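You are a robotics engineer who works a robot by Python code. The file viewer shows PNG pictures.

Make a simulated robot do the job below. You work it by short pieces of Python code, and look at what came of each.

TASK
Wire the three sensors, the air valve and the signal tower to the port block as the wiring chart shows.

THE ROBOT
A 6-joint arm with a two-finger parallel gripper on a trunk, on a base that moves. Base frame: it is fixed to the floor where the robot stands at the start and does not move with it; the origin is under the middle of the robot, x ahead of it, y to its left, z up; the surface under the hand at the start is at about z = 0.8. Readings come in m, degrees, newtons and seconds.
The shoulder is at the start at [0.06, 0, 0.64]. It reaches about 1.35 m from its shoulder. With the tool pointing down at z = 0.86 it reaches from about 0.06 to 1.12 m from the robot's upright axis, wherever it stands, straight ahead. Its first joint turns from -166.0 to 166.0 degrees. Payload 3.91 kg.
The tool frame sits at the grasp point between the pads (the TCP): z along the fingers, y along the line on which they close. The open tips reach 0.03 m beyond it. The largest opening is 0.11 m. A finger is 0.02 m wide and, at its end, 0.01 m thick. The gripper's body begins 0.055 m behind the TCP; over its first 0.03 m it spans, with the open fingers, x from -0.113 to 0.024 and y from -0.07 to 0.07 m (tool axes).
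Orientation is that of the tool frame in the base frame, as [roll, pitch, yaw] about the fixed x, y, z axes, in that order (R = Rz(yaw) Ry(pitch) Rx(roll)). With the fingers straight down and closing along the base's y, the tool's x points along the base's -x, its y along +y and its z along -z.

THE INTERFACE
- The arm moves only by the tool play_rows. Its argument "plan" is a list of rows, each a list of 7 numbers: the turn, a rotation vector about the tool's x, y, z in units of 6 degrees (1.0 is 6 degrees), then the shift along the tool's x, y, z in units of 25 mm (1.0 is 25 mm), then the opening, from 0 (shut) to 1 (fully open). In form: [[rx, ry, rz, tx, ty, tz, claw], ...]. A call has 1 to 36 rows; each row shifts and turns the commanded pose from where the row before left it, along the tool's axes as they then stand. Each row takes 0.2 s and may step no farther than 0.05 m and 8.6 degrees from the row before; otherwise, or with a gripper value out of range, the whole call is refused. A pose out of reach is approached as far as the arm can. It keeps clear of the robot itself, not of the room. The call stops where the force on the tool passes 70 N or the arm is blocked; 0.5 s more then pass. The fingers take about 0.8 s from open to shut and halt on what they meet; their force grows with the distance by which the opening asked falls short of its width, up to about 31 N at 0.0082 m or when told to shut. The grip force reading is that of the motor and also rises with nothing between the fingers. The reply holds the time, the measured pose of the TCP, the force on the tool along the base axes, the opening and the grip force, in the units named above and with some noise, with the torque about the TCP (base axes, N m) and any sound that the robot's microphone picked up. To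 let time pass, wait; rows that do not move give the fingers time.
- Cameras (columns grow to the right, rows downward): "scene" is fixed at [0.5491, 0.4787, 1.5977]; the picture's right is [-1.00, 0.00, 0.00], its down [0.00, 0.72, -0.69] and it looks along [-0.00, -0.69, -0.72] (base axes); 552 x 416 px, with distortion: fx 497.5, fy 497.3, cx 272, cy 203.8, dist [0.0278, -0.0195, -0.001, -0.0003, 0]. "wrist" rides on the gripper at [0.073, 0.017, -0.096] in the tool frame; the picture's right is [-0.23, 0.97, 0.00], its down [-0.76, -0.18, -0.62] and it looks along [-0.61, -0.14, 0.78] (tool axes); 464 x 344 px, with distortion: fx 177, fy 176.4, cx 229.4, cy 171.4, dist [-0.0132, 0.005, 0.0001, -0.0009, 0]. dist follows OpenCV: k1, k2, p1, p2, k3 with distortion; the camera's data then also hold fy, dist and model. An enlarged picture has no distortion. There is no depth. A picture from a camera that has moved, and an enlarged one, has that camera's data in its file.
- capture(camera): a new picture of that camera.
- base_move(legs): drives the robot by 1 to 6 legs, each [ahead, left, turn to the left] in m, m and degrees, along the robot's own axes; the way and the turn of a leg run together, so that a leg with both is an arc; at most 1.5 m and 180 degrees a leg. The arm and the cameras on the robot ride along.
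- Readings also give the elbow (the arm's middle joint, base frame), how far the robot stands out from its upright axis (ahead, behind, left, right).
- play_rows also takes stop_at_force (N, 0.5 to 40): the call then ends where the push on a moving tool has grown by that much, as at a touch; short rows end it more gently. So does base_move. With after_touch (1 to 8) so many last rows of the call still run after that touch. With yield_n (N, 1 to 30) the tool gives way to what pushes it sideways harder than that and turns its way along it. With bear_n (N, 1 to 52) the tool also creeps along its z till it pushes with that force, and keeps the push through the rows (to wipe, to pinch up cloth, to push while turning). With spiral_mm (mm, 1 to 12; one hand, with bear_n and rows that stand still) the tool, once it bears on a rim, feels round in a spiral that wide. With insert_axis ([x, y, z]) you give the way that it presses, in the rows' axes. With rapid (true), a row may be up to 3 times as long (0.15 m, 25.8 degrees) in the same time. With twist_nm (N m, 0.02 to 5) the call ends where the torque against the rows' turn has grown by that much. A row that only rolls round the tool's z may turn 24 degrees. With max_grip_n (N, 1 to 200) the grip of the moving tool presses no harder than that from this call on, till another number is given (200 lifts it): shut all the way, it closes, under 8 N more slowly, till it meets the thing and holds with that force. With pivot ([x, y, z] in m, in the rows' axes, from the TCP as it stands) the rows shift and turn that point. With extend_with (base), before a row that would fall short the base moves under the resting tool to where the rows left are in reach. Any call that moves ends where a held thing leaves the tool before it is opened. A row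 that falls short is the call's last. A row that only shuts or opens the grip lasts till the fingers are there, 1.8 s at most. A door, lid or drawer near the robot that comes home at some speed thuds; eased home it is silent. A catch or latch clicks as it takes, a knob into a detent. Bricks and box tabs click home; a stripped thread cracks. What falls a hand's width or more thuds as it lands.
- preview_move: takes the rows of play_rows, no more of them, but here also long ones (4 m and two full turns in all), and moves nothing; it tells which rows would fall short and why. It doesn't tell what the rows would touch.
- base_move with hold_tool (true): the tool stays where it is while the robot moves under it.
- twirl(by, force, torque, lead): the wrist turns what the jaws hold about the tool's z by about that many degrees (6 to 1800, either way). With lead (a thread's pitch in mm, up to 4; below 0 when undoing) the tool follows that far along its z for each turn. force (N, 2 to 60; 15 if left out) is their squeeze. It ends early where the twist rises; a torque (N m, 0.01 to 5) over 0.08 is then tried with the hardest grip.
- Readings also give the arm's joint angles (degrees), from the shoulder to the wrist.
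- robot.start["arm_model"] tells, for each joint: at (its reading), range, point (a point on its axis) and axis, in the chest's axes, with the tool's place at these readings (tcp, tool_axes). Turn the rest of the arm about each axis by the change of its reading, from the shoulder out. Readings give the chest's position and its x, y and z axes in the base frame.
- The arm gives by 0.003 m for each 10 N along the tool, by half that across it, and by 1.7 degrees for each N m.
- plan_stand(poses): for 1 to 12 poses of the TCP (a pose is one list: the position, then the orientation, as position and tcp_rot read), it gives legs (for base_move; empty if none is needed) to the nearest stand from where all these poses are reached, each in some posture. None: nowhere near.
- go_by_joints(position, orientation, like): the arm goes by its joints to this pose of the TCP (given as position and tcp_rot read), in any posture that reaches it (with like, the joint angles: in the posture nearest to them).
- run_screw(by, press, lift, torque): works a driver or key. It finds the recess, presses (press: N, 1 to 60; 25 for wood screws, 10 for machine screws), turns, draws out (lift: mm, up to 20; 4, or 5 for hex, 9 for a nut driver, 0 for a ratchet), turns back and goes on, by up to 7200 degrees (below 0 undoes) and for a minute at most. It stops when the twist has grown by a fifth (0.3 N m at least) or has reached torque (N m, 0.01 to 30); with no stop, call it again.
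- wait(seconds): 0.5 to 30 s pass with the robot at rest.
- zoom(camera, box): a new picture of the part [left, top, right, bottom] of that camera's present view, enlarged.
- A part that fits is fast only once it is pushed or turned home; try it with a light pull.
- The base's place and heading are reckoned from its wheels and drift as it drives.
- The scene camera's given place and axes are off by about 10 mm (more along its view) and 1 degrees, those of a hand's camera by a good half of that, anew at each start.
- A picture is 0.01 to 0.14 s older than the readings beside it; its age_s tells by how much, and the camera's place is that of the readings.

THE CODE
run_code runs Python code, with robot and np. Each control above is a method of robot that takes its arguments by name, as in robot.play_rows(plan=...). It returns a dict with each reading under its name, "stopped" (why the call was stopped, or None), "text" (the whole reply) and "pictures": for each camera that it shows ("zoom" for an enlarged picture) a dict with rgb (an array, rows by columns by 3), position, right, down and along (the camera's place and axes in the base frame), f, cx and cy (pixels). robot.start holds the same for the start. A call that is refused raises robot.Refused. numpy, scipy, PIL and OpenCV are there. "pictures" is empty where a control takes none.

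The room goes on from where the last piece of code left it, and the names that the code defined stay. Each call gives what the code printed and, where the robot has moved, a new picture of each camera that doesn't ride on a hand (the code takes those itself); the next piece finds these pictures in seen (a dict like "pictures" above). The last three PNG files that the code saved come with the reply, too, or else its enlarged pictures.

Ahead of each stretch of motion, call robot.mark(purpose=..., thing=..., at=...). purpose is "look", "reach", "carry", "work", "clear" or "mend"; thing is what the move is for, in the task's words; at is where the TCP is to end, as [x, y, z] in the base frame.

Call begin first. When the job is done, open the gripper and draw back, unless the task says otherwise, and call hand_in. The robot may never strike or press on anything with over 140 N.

Request:
begin()

```text
The code runs in /workdir/runs/start0.
clock: 0.0
position: [0.5129, -0.2009, 1.1514]
tcp_rot: [180.0, 0.0, -179.9]
ft_force: [-0.9, -0.6, -0.3]
ft_torque: [-0.03, 0.0, -0.03]
gripper_width: 0.1098
gripper_force: 0.1
joint angles: [23.9, -8.6, 0.0, 90.3, 0.0, 98.2, -23.9]
elbow: [0.0244, 0.0167, 1.2326]
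robot x, y, heading: [0.0036, 0.0025, 0.0]
stands out: [0.634, 0.305, 0.305, 0.305]
chest position: [0.0627, -0.0009, 0.6396]
chest axes: [[1.0, 0.0, -0.0021], [0.0, 1.0, 0.0005], [0.0021, -0.0005, 1.0]]
at 0 s; pictures: scene
```

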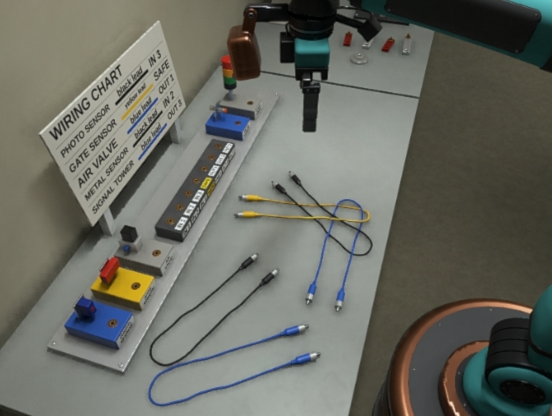

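```python
from PIL import Image
import json
print(robot.start.keys())
print(robot.start['text'])
print(robot.start['arm_model'])
for k,v in robot.start['pictures'].items():
    print(k,{a:b for a,b in v.items() if a!='rgb'})
def sv(p,n,s=1):
    im=Image.fromarray(np.asarray(p['rgb']).astype(np.uint8))
    if s!=1: im=im.resize((int(im.width*s),int(im.height*s)),Image.LANCZOS)
    im.save(n)
r=robot.zoom(camera='scene',box=[30,10,230,240]); z1=r['pictures']['zoom']; sv(z1,'a.png'); print({a:b for a,b in z1.items() if a!='rgb'}, z1['rgb'].shape)
r=robot.zoom(camera='scene',box=[140,130,260,250]); z2=r['pictures']['zoom']; sv(z2,'b.png')
r=robot.capture(camera='wrist'); w0=r['pictures']['wrist']; sv(w0,'c.png',2); print({a:b for a,b in w0.items() if a!='rgb'})
```

```text
dict_keys(['stopped', 'text', 'clock', 'position', 'tcp_rot', 'ft_force', 'ft_torque', 'gripper_width', 'gripper_force', 'joint angles', 'elbow', 'robot x, y, heading', 'stands out', 'chest position', 'chest axes', 'pictures', 'arm_model'])
clock: 0.0
position: [0.5129, -0.2009, 1.1514]
tcp_rot: [180.0, 0.0, -179.9]
ft_force: [-0.9, -0.6, -0.3]
ft_torque: [-0.03, 0.0, -0.03]
gripper_width: 0.1098
gripper_force: 0.1
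joint angles: [23.9, -8.6, 0.0, 90.3, 0.0, 98.2, -23.9]
elbow: [0.0244, 0.0167, 1.2326]
robot x, y, heading: [0.0036, 0.0025, 0.0]
stands out: [0.634, 0.305, 0.305, 0.305]
chest position: [0.0627, -0.0009, 0.6396]
chest axes: [[1.0, 0.0, -0.0021], [0.0, 1.0, 0.0005], [0.0021, -0.0005, 1.0]]
{'at': [23.94, -8.58, 0.0, 90.33, 0.03, 98.17, -23.93], 'range': [[-164.0, 164.0], [-84.0, 118.0], [0.0, 0.0], [2.0, 147.0], [-164.0, 164.0], [-115.0, 115.0], [-172.0, 172.0]], 'point': [[-0.001, 0.0003, -0.1493], [-0.0014, 0.0003, 0.0007], [-0.026, 0.0112, 0.1764], [-0.0417, 0.018, 0.5936], [0.1105, -0.0496, 0.6649], [0.4469, -0.1991, 0.7191], [0.4472, -0.1991, 0.6491]], 'axis': [[0.0021, -0.0005, -1.0], [0.4059, 0.9139, 0.0004], [0.0, 0.0, 0.0], [0.4059, 0.9139, 0.0004], [0.9042, -0.4016, 0.1456], [0.4058, 0.914, 0.0008], [0.0036, -0.0007, -1.0]], 'slides': [False, False, False, False, False, False, False], 'tcp': [0.4477, -0.1992, 0.5141], 'tool_axes': [[-1.0, 0.0002, -0.0036], [0.0002, 1.0, -0.0007], [0.0036, -0.0007, -1.0]]}
scene {'position': array([0.5491, 0.4787, 1.5977]), 'right': array([-1.    ,  0.0024,  0.    ]), 'down': array([ 0.0017,  0.7204, -0.6936]), 'along': array([-0.0017, -0.6936, -0.7204]), 'f': 497.5, 'cx': 272.0, 'cy': 203.8, 'fy': 497.3, 'dist': array([ 0.0278, -0.0195, -0.001 , -0.0003,  0.    ]), 'model': 'radial', 'age_s': 0.029}
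wrist {'position': array([ 0.4401, -0.1825,  1.2456]), 'right': array([0.2277, 0.9737, 0.001 ]), 'down': array([ 0.761 , -0.1786,  0.6238]), 'along': array([ 0.6076, -0.1413, -0.7816]), 'f': 177.0, 'cx': 229.4, 'cy': 171.4, 'fy': 176.4, 'dist': array([-0.0132,  0.005 ,  0.0001, -0.0009,  0.    ]), 'model': 'radial', 'age_s': 0.035}
{'position': array([0.5491, 0.4787, 1.5977]), 'right': array([-1.    ,  0.0024,  0.    ]), 'down': array([ 0.0017,  0.7204, -0.6936]), 'along': array([-0.0017, -0.6936, -0.7204]), 'f': 906.0, 'cx': 513.4, 'cy': 351.2, 'age_s': 0.029} (417, 552, 3)
{'position': array([ 0.4401, -0.1825,  1.2456]), 'right': array([0.2277, 0.9737, 0.001 ]), 'down': array([ 0.761 , -0.1786,  0.6238]), 'along': array([ 0.6076, -0.1413, -0.7816]), 'f': 177.0, 'cx': 229.4, 'cy': 171.4, 'fy': 176.4, 'dist': array([-0.0132,  0.005 ,  0.0001, -0.0009,  0.    ]), 'model': 'radial', 'age_s': 0.035}
at 0 s; pictures: a.png, b.png, c.png
```

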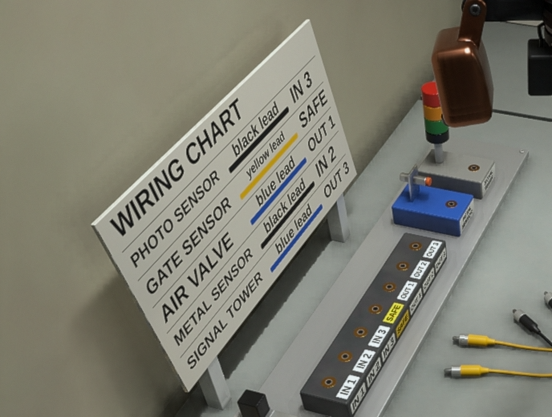

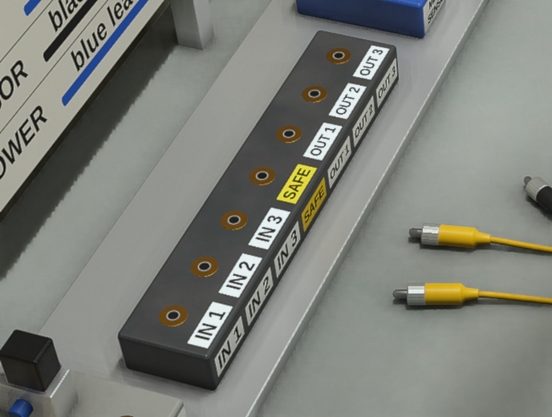

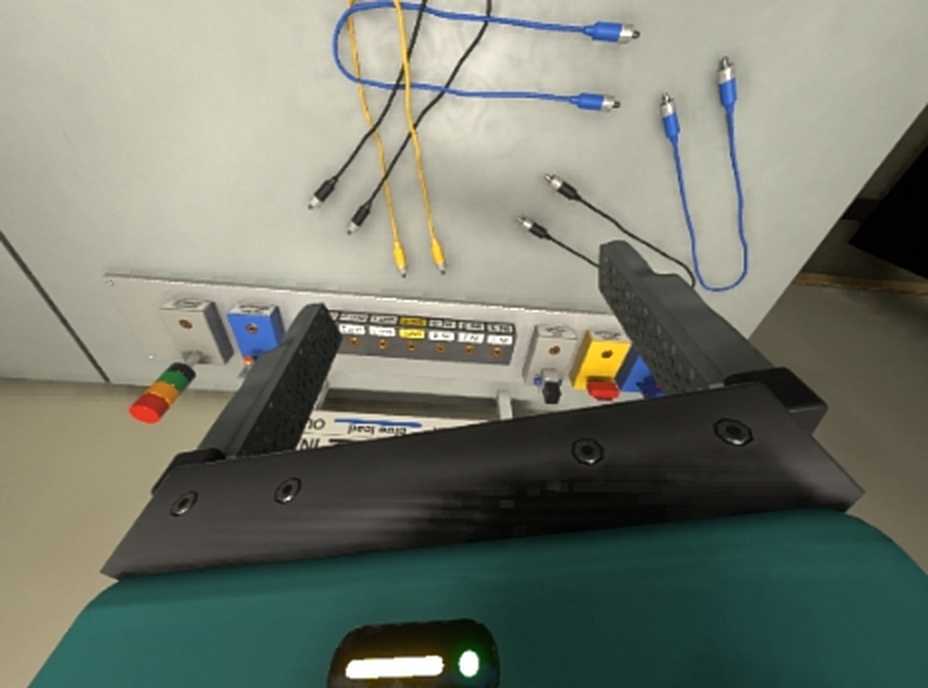

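```python
def zm(cam,box,n=None,s=1):
    r=robot.zoom(camera=cam,box=box); p=r['pictures']['zoom']
    if n: sv(p,n,s)
    return p
zA=zm('scene',[50,260,170,360],'a.png',1.5)
zB=zm('scene',[100,215,190,290],'b.png',1.5)
zC=zm('scene',[190,50,290,150],'c.png',1.5)
```

```text
at 0 s; pictures: a.png, b.png, c.png
```

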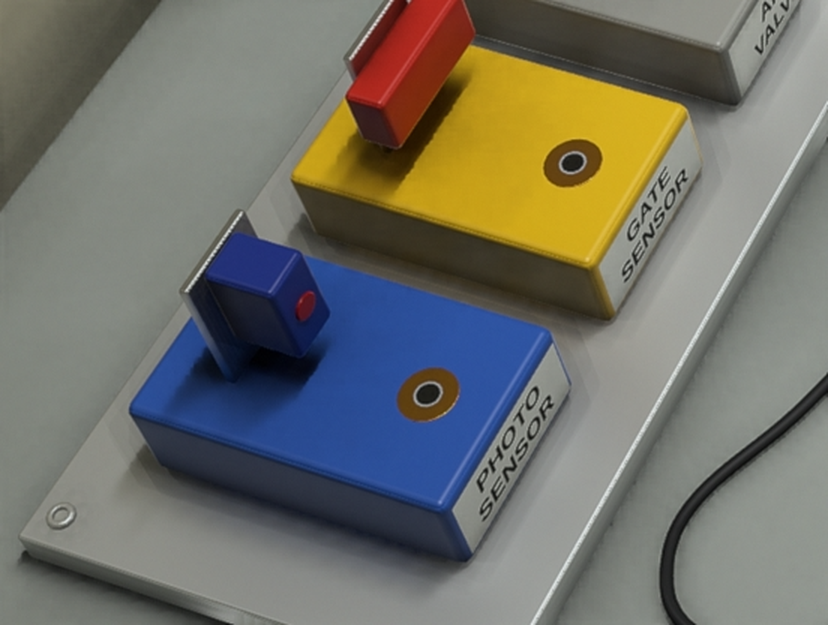

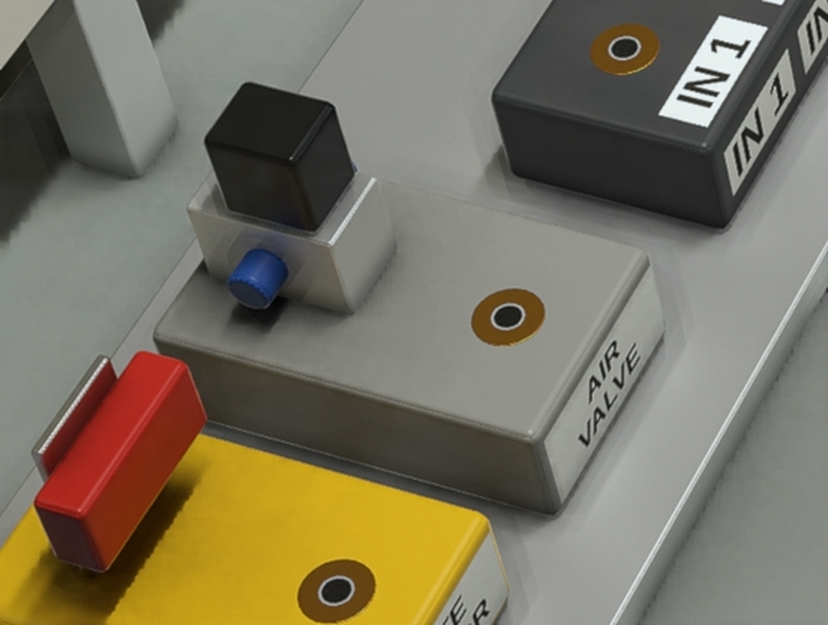

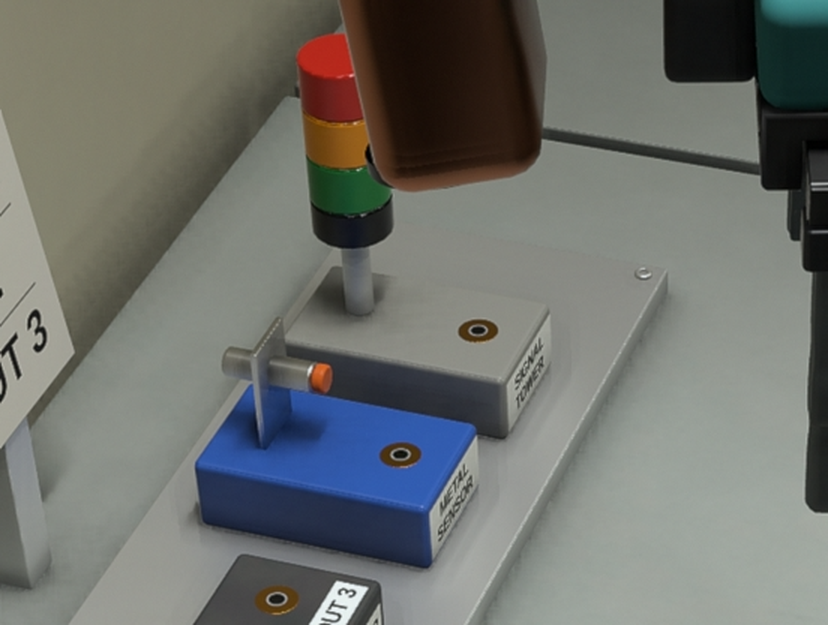

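```python
zD=zm('scene',[225,160,385,280],'a.png',1.7)
zE=zm('scene',[230,240,360,375],'b.png',1.7)
zF=zm('wrist',[150,0,260,80],'c.png',1.7)
```

```text
at 0 s; pictures: a.png, b.png, c.png
```

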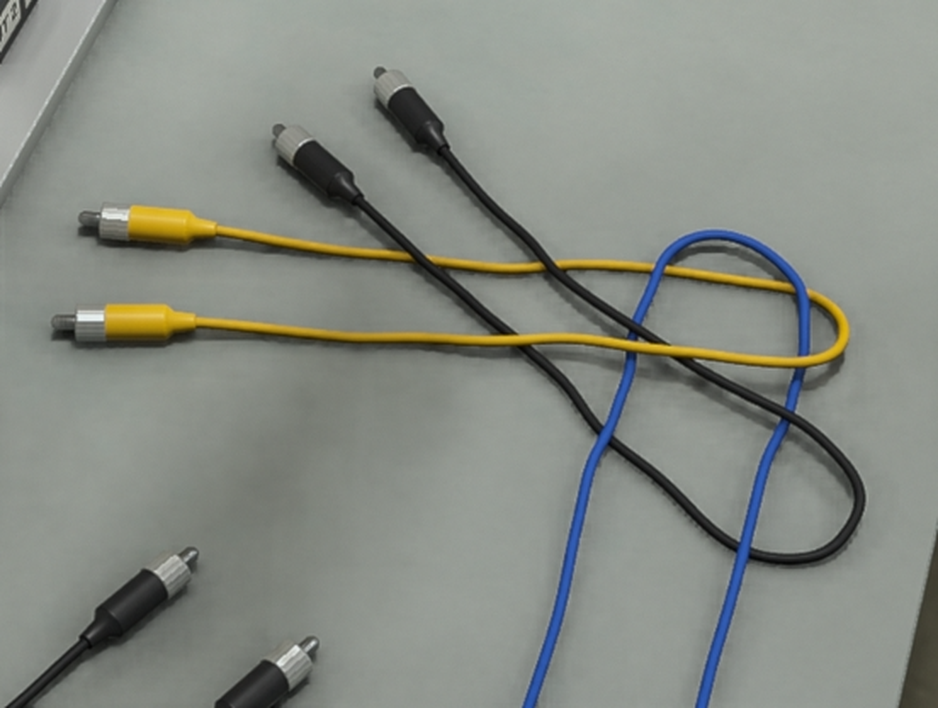

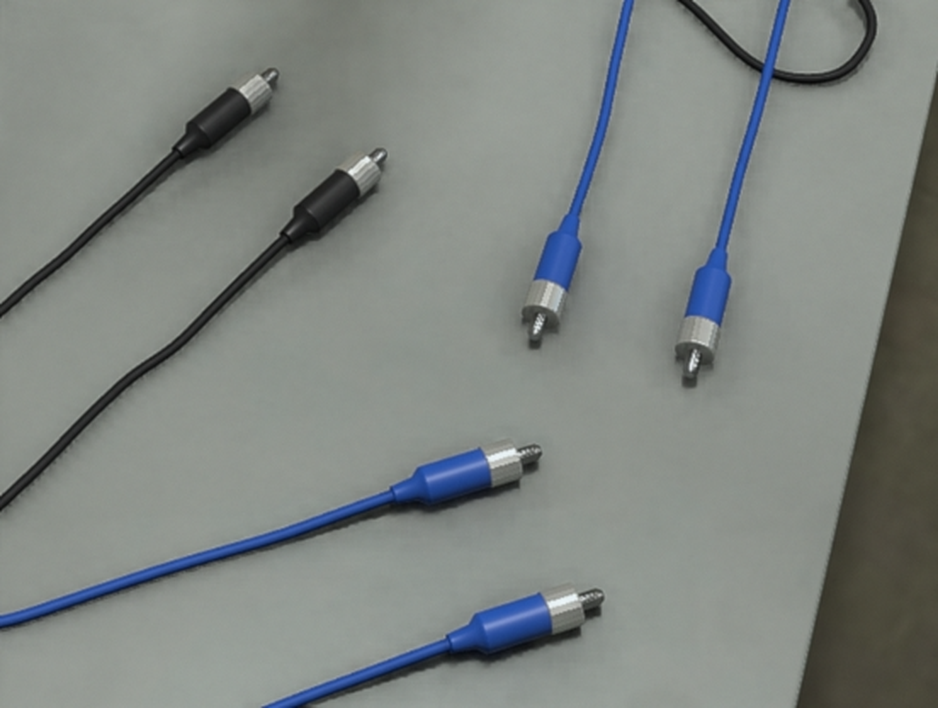

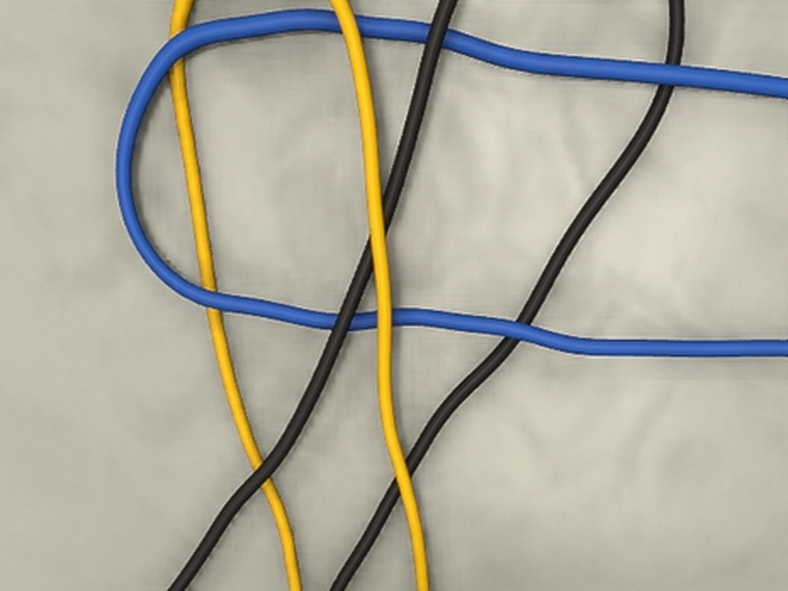

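```python
zG=zm('scene',[210,0,400,145],'a.png',1.7)
zH=zm('wrist',[40,110,200,230],'b.png',1.7)
zI=zm('wrist',[180,110,340,230],'c.png',1.7)
print({a:b for a,b in zI.items() if a!='rgb'}, zI['rgb'].shape)
```

```text
{'position': array([ 0.4401, -0.1825,  1.2456]), 'right': array([0.2277, 0.9737, 0.001 ]), 'down': array([ 0.761 , -0.1786,  0.6238]), 'along': array([ 0.6076, -0.1413, -0.7816]), 'f': 508.2, 'cx': 143.0, 'cy': 177.9, 'age_s': 0.035} (348, 464, 3)
at 0 s; pictures: a.png, b.png, c.png
```

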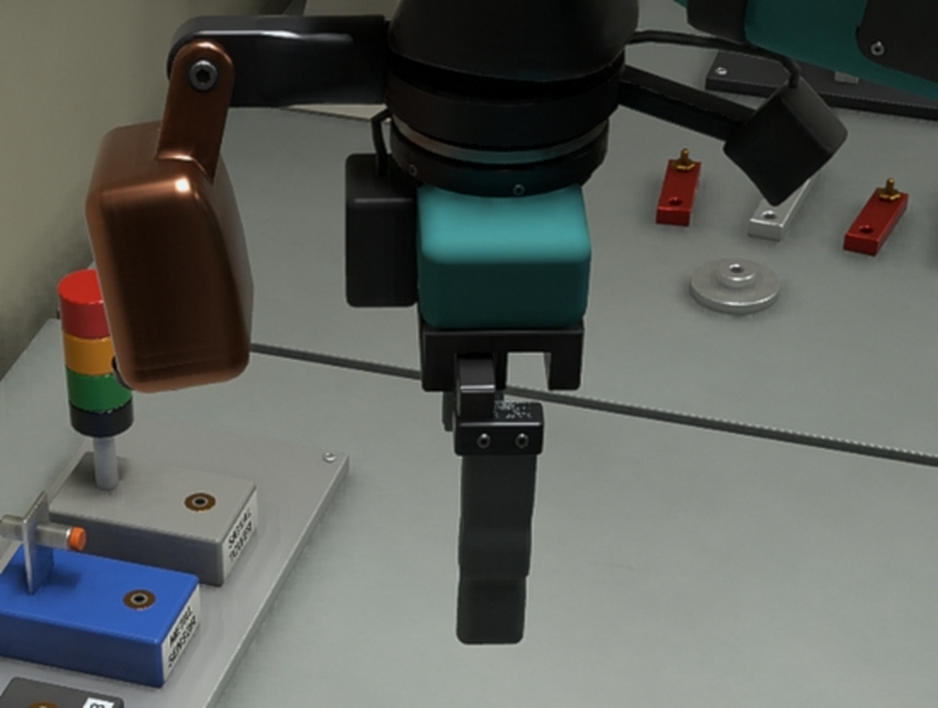

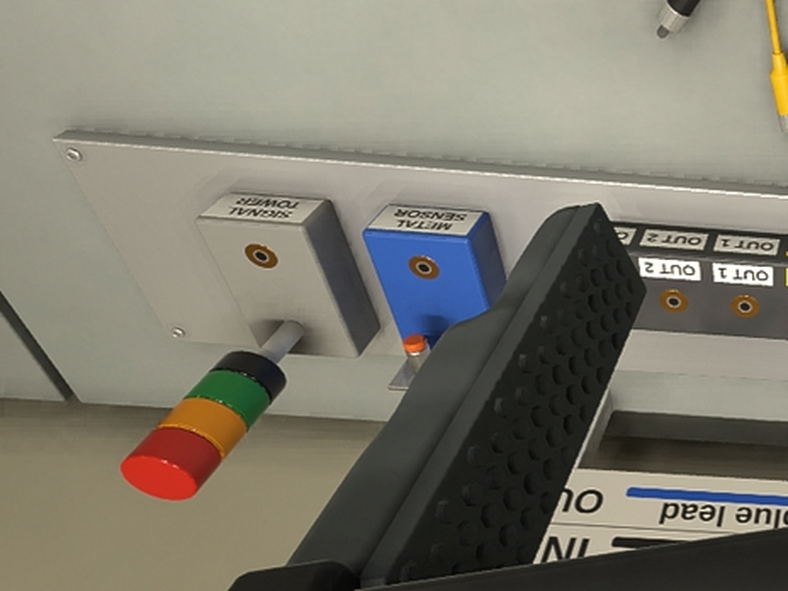

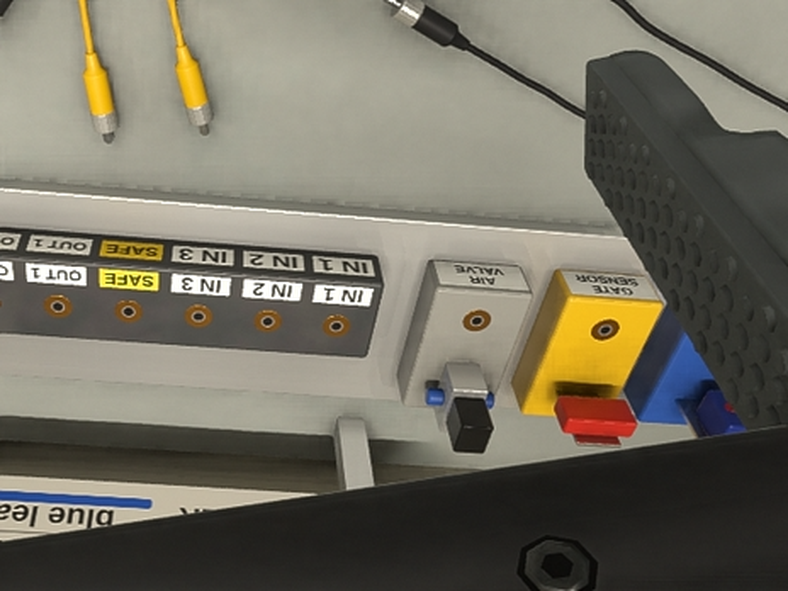

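```python
import cv2, time, pickle
from scipy.spatial.transform import Rotation as Rot
from scipy.optimize import least_squares
np.set_printoptions(precision=4,suppress=True,linewidth=160)
def Rof(rpy): return Rot.from_euler('xyz',rpy,degrees=True).as_matrix()
def rpyof(R): return Rot.from_matrix(R).as_euler('xyz',degrees=True)
SZ={'scene':(552,416),'wrist':(464,344)}
F0={'scene':497.5,'wrist':177.0}
C0={'scene':(272,203.8),'wrist':(229.4,171.4)}
def mosaic(cam,box,s=6):
    W,H=SZ[cam]; tw,th=W/s,H/s
    f=F0[cam]*s
    l,t,r_,b=box
    cx=(C0[cam][0]-l)*s; cy=(C0[cam][1]-t)*s
    ow,oh=int((r_-l)*s),int((b-t)*s)
    acc=np.zeros((oh,ow,3),np.float32); wt=np.zeros((oh,ow),np.float32)
    nx=max(1,int(np.ceil((r_-l-tw)/(tw*0.93)))+1); ny=max(1,int(np.ceil((b-t-th)/(th*0.93)))+1)
    xs=np.linspace(l,r_-tw,nx) if nx>1 else [(l+r_-tw)/2]
    ys=np.linspace(t,b-th,ny) if ny>1 else [(t+b-th)/2]
    poses=[]
    for y in ys:
        for x in xs:
            x=min(max(x,0),W-tw); y=min(max(y,0),H-th)
            rr=robot.zoom(camera=cam,box=[float(x),float(y),float(x+tw),float(y+th)]); p=rr['pictures']['zoom']
            k=f/p['f']
            M=np.array([[k,0,cx-k*p['cx']],[0,k,cy-k*p['cy']]])
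            img=np.asarray(p['rgb']).astype(np.float32)
            h,w=img.shape[:2]
            m=np.minimum.outer(np.minimum(np.arange(h)+1,h-np.arange(h)),np.minimum(np.arange(w)+1,w-np.arange(w))).astype(np.float32).clip(0,20)
            acc+=cv2.warpAffine(img,M,(ow,oh),flags=cv2.INTER_CUBIC,borderMode=cv2.BORDER_REPLICATE)*(mm:=cv2.warpAffine(m,M,(ow,oh)))[...,None]; wt+=mm
            poses.append(np.r_[p['position'],p['right'],p['down'],p['along']])
    ps=np.mean(poses,0)
    out=dict(rgb=(acc/np.maximum(wt,1e-6)[...,None]).clip(0,255).astype(np.uint8),f=f,cx=cx,cy=cy,position=ps[:3],right=ps[3:6],down=ps[6:9],along=ps[9:],cam=cam)
    out['pstd']=np.std(poses,0)
    return out
t0=time.time()
S0=mosaic('scene',[30,40,400,416]); print(time.time()-t0, S0['rgb'].shape)
W0=mosaic('wrist',[40,0,400,240]); print(time.time()-t0, W0['rgb'].shape, W0['pstd'])
sv(S0,'a.png',0.6); sv(W0,'b.png',0.6)
rr=robot.zoom(camera='wrist',box=[100,100,177.3,157.3]); print(rr.keys()); print(rr['text'])
```

```text
44.256436824798584 (2256, 2220, 3)
67.71298623085022 (1440, 2160, 3) [0. 0. 0. 0. 0. 0. 0. 0. 0. 0. 0. 0.]
dict_keys(['stopped', 'text', '5.96 times; it has an f, cx and cy of its own', 'pictures'])
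5.96 times; it has an f, cx and cy of its own
at 0 s; pictures: a.png, b.png
```

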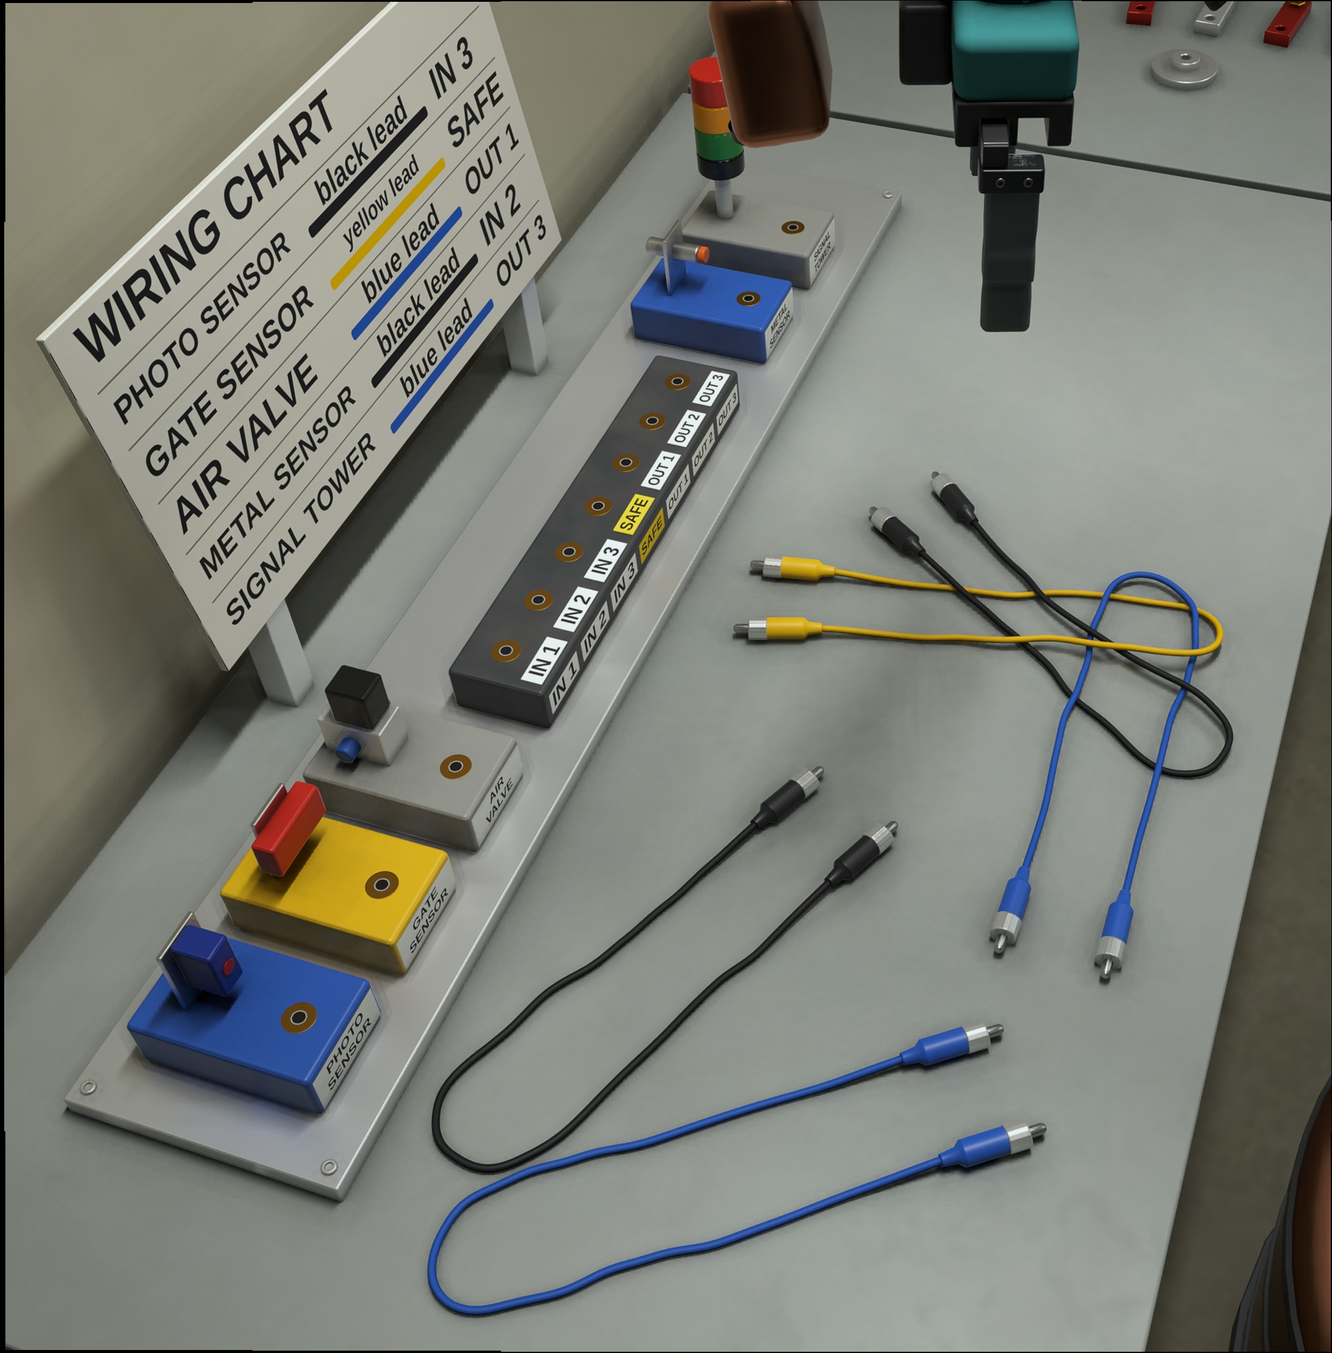

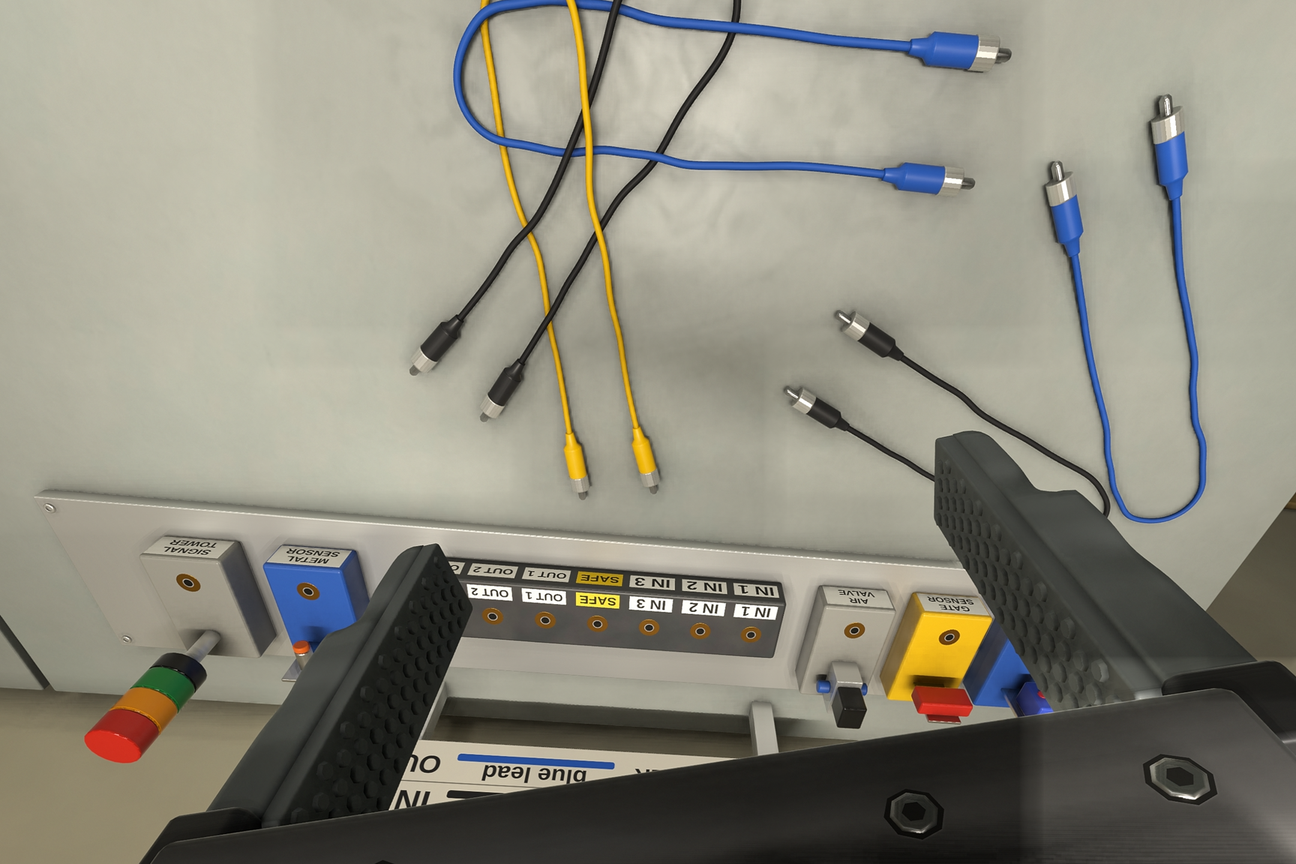

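```python
def ray(P,uv):
    d=np.asarray(P['along'])+np.asarray(P['right'])*(uv[0]-P['cx'])/P['f']+np.asarray(P['down'])*(uv[1]-P['cy'])/P['f']
    return np.asarray(P['position'],float),d/np.linalg.norm(d)
def proj(P,X):
    d=np.asarray(X,float)-P['position']
    z=d@P['along']
    return np.stack([P['cx']+P['f']*(d@P['right'])/z,P['cy']+P['f']*(d@P['down'])/z],-1)
def onz(P,uv,z):
    o,d=ray(P,uv); return o+d*(z-o[2])/d[2]
def tri(rays):
    A=np.zeros((3,3)); b=np.zeros(3)
    for o,d in rays:
        M=np.eye(3)-np.outer(d,d); A+=M; b+=M@o
    X=np.linalg.solve(A,b)
    return X,[np.linalg.norm(np.cross(X-o,d)) for o,d in rays]
def sock(P,uv,rad):
    # centre of the dark hole inside the white ring
    img=P['rgb'].astype(np.float32); u,v=int(uv[0]),int(uv[1]); R=int(rad)
    c=img[v-R:v+R+1,u-R:u+R+1]; K=4
    c=cv2.resize(c,None,fx=K,fy=K,interpolation=cv2.INTER_CUBIC)
    g=cv2.GaussianBlur(c.mean(2),(0,0),2)
    yy,xx=np.mgrid[:g.shape[0],:g.shape[1]]
    m=np.hypot(xx-g.shape[1]/2,yy-g.shape[0]/2)<R*K*0.4
    i=np.argmin(np.where(m,cv2.GaussianBlur(g,(0,0),R*K*0.08),1e9)); y0,x0=np.unravel_index(i,g.shape)
    bl=cv2.GaussianBlur(c[...,2],(0,0),2)
    for it in range(3):
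        pts=[]
        for a in np.linspace(0,2*np.pi,48,endpoint=False):
            rs=np.arange(1,R*K*0.7,0.5)
            pr=cv2.remap(bl,(x0+rs*np.cos(a)).astype(np.float32)[None],(y0+rs*np.sin(a)).astype(np.float32)[None],cv2.INTER_LINEAR)[0]
            j=np.argmax(pr); 
            w=(pr-pr[j]*0.75).clip(0)*(abs(rs-rs[j])<R*K*0.15)
            rr=(rs*w).sum()/w.sum()
            pts.append((x0+rr*np.cos(a),y0+rr*np.sin(a)))
        e=cv2.fitEllipse(np.array(pts,np.float32)); x0,y0=e[0]
    return np.array([u-R+(x0+.5)/K-.5,v-R+(y0+.5)/K-.5]),np.array(e[1])/K
sS={'photo':(298,1017),'gate':(381,884),'valve':(456,766),'IN1':(506,650),'IN2':(538,600),'IN3':(569,552),'SAFE':(598,506),'OUT1':(626,462),'OUT2':(652,421),'OUT3':(677,381),'metal':(748,298),'tower':(793,227)}
sW={'gate':(949,637),'valve':(854,630),'IN1':(750,635),'IN2':(700,631),'IN3':(649,628),'SAFE':(597,624),'OUT1':(545,620),'OUT2':(492,616),'metal':(309,591),'tower':(188,582)}
oS={};oW={}
for k,v in sS.items():
    oS[k],e=sock(S0,np.array(v)/0.6+0.3,26); s=f'{k} {oS[k]} {e}'
    if k in sW:
        oW[k],e2=sock(W0,np.array(sW[k])/0.6+0.3,17); X,er=tri([ray(S0,oS[k]),ray(W0,oW[k])]); s+=f' | {oW[k]} {e2} -> {X} {er[0]*2000:.1f}'
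    print(s)
def crop(P,c,h,s=3,pts=()):
    u,v=int(c[0]),int(c[1]); im=cv2.copyMakeBorder(P['rgb'],h,h,h,h,cv2.BORDER_CONSTANT)[v:v+2*h,u:u+2*h]
    im=cv2.resize(im,None,fx=s,fy=s,interpolation=cv2.INTER_CUBIC)
    for p in pts:
        q=((np.array(p)-[u-h,v-h])+.5)*s-.5
        cv2.drawMarker(im,(int(round(q[0])),int(round(q[1]))),(255,0,0),cv2.MARKER_CROSS,9,1)
    return im
def grid(ims,n):
    while len(ims)%n: ims=ims+[np.zeros_like(ims[0])]
    return np.vstack([np.hstack(ims[i:i+n]) for i in range(0,len(ims),n)])
Image.fromarray(grid([crop(S0,v,30,3,[v]) for v in oS.values()]+[crop(W0,v,30,3,[v]) for v in oW.values()],6)).save('a.png')
```

```text
photo [ 497.5596 1696.0813] [20.567  26.5013]
gate [ 635.9526 1474.641 ] [18.7122 24.378 ] | [1581.9354 1062.0201] [10.3105 15.3239] -> [ 0.8021 -0.0445  0.8521] 22.4
valve [ 759.1228 1277.5055] [16.9149 22.6232] | [1423.8947 1050.6728] [10.8946 14.8597] -> [ 0.7759 -0.1182  0.8543] 22.0
IN1 [ 842.8667 1084.3217] [15.3296 21.2894] | [1251.1692 1057.858 ] [11.1201 14.4268] -> [ 0.7593 -0.1981  0.8575] 21.5
IN2 [896.8131 999.7203] [14.4655 20.5863] | [1166.68  1051.869] [11.293  14.3296] -> [ 0.7455 -0.2358  0.8592] 21.2
IN3 [947.9437 919.4125] [13.7792 19.9813] | [1081.384 1045.853] [11.5511 14.4249] -> [ 0.7317 -0.2731  0.861 ] 20.8
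SAFE [996.496  843.1514] [13.2602 19.3809] | [ 995.2734 1039.7439] [11.6491 14.6131] -> [ 0.7179 -0.31    0.863 ] 20.4
OUT1 [1042.7292  770.4534] [12.6862 18.9516] | [ 908.3524 1033.5899] [11.4597 14.9605] -> [ 0.704  -0.3463  0.8654] 20.0
OUT2 [1086.7966  701.1722] [11.9589 18.3939] | [ 820.5667 1027.1535] [11.3083 15.1417] -> [ 0.6901 -0.3821  0.868 ] 19.4
OUT3 [1128.7083  635.3781] [11.4534 17.8997]
metal [1244.4254  497.6497] [31.0266 33.4505] | [513.1355 985.5981] [11.0575 16.9688] -> [ 0.6343 -0.4944  0.8777] 17.3
tower [1320.6474  379.4184] [30.816  32.2588] | [313.1928 971.1933] [10.6861 18.1943] -> [ 0.6044 -0.5598  0.8886] 16.1
at 0 s; pictures: a.png
```

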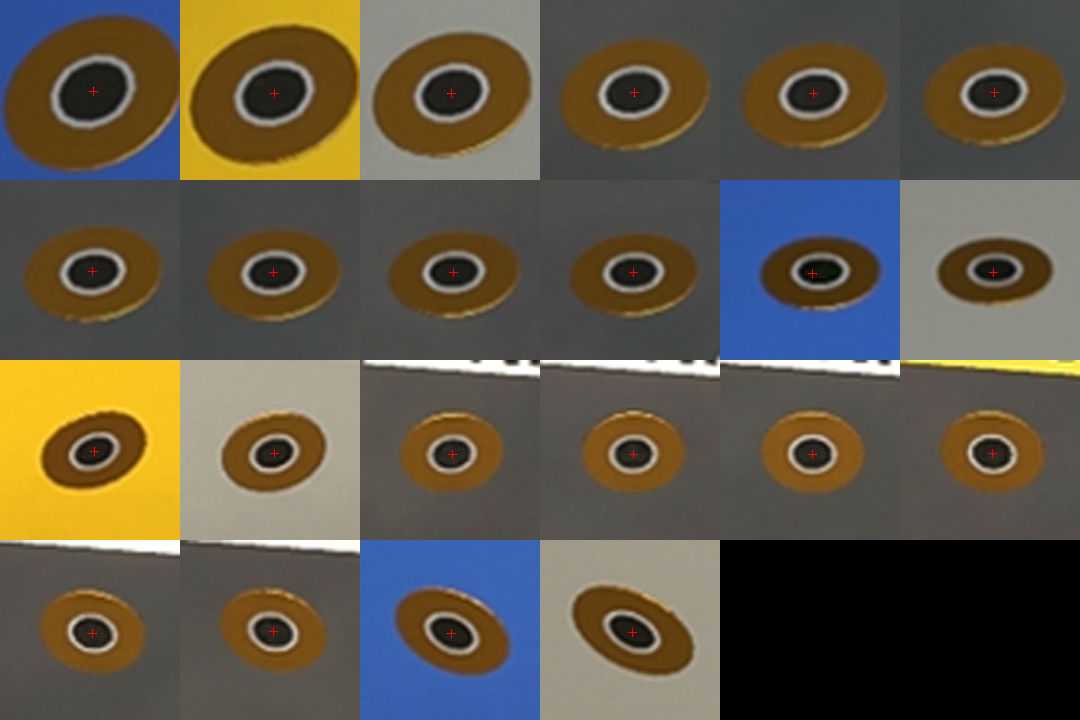

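```python
for k in ['metal','tower']:
    oS[k],e=sock(S0,np.array(sS[k])/0.6+0.3,18); print(k,oS[k],e)
pS={'Y1':((750,567),(835,571)),'Y2':((734,630),(823,628)),'K1':((934,473),(974,520)),'K2':((871,508),(922,552)),
    'B1':((999,954),(1025,868)),'B2':((1105,979),(1126,890)),'K3':((822,768),(755,823)),'K4':((896,823),(832,881)),'B3':((1003,1029),(902,1059)),'B4':((1046,1128),(940,1161))}
pW={'Y1':((584,499),(569,433)),'Y2':((655,493),(636,428)),'K1':((411,374),(461,317)),'K2':((483,420),(522,361)),
    'B1':((975,184),(884,174)),'B2':((1012,56),(911,46)),'K3':((784,388),(845,425)),'K4':((835,312),(900,355)),'B3':((1055,161),(1074,254)),'B4':((1163,95),(1175,198))}
Image.fromarray(grid([crop(S0,(np.array(a)+b)/1.2,110,2,[np.array(a)/.6,np.array(b)/.6]) for a,b in pS.values()],4)).save('a.png')
Image.fromarray(grid([crop(W0,(np.array(a)+b)/1.2,110,2,[np.array(a)/.6,np.array(b)/.6]) for a,b in pW.values()],4)).save('b.png')
```

```text
metal [1246.3758  491.6849] [20.4339 21.4346]
tower [1321.1882  374.1082] [18.189  18.8443]
at 0 s; pictures: a.png, b.png
```

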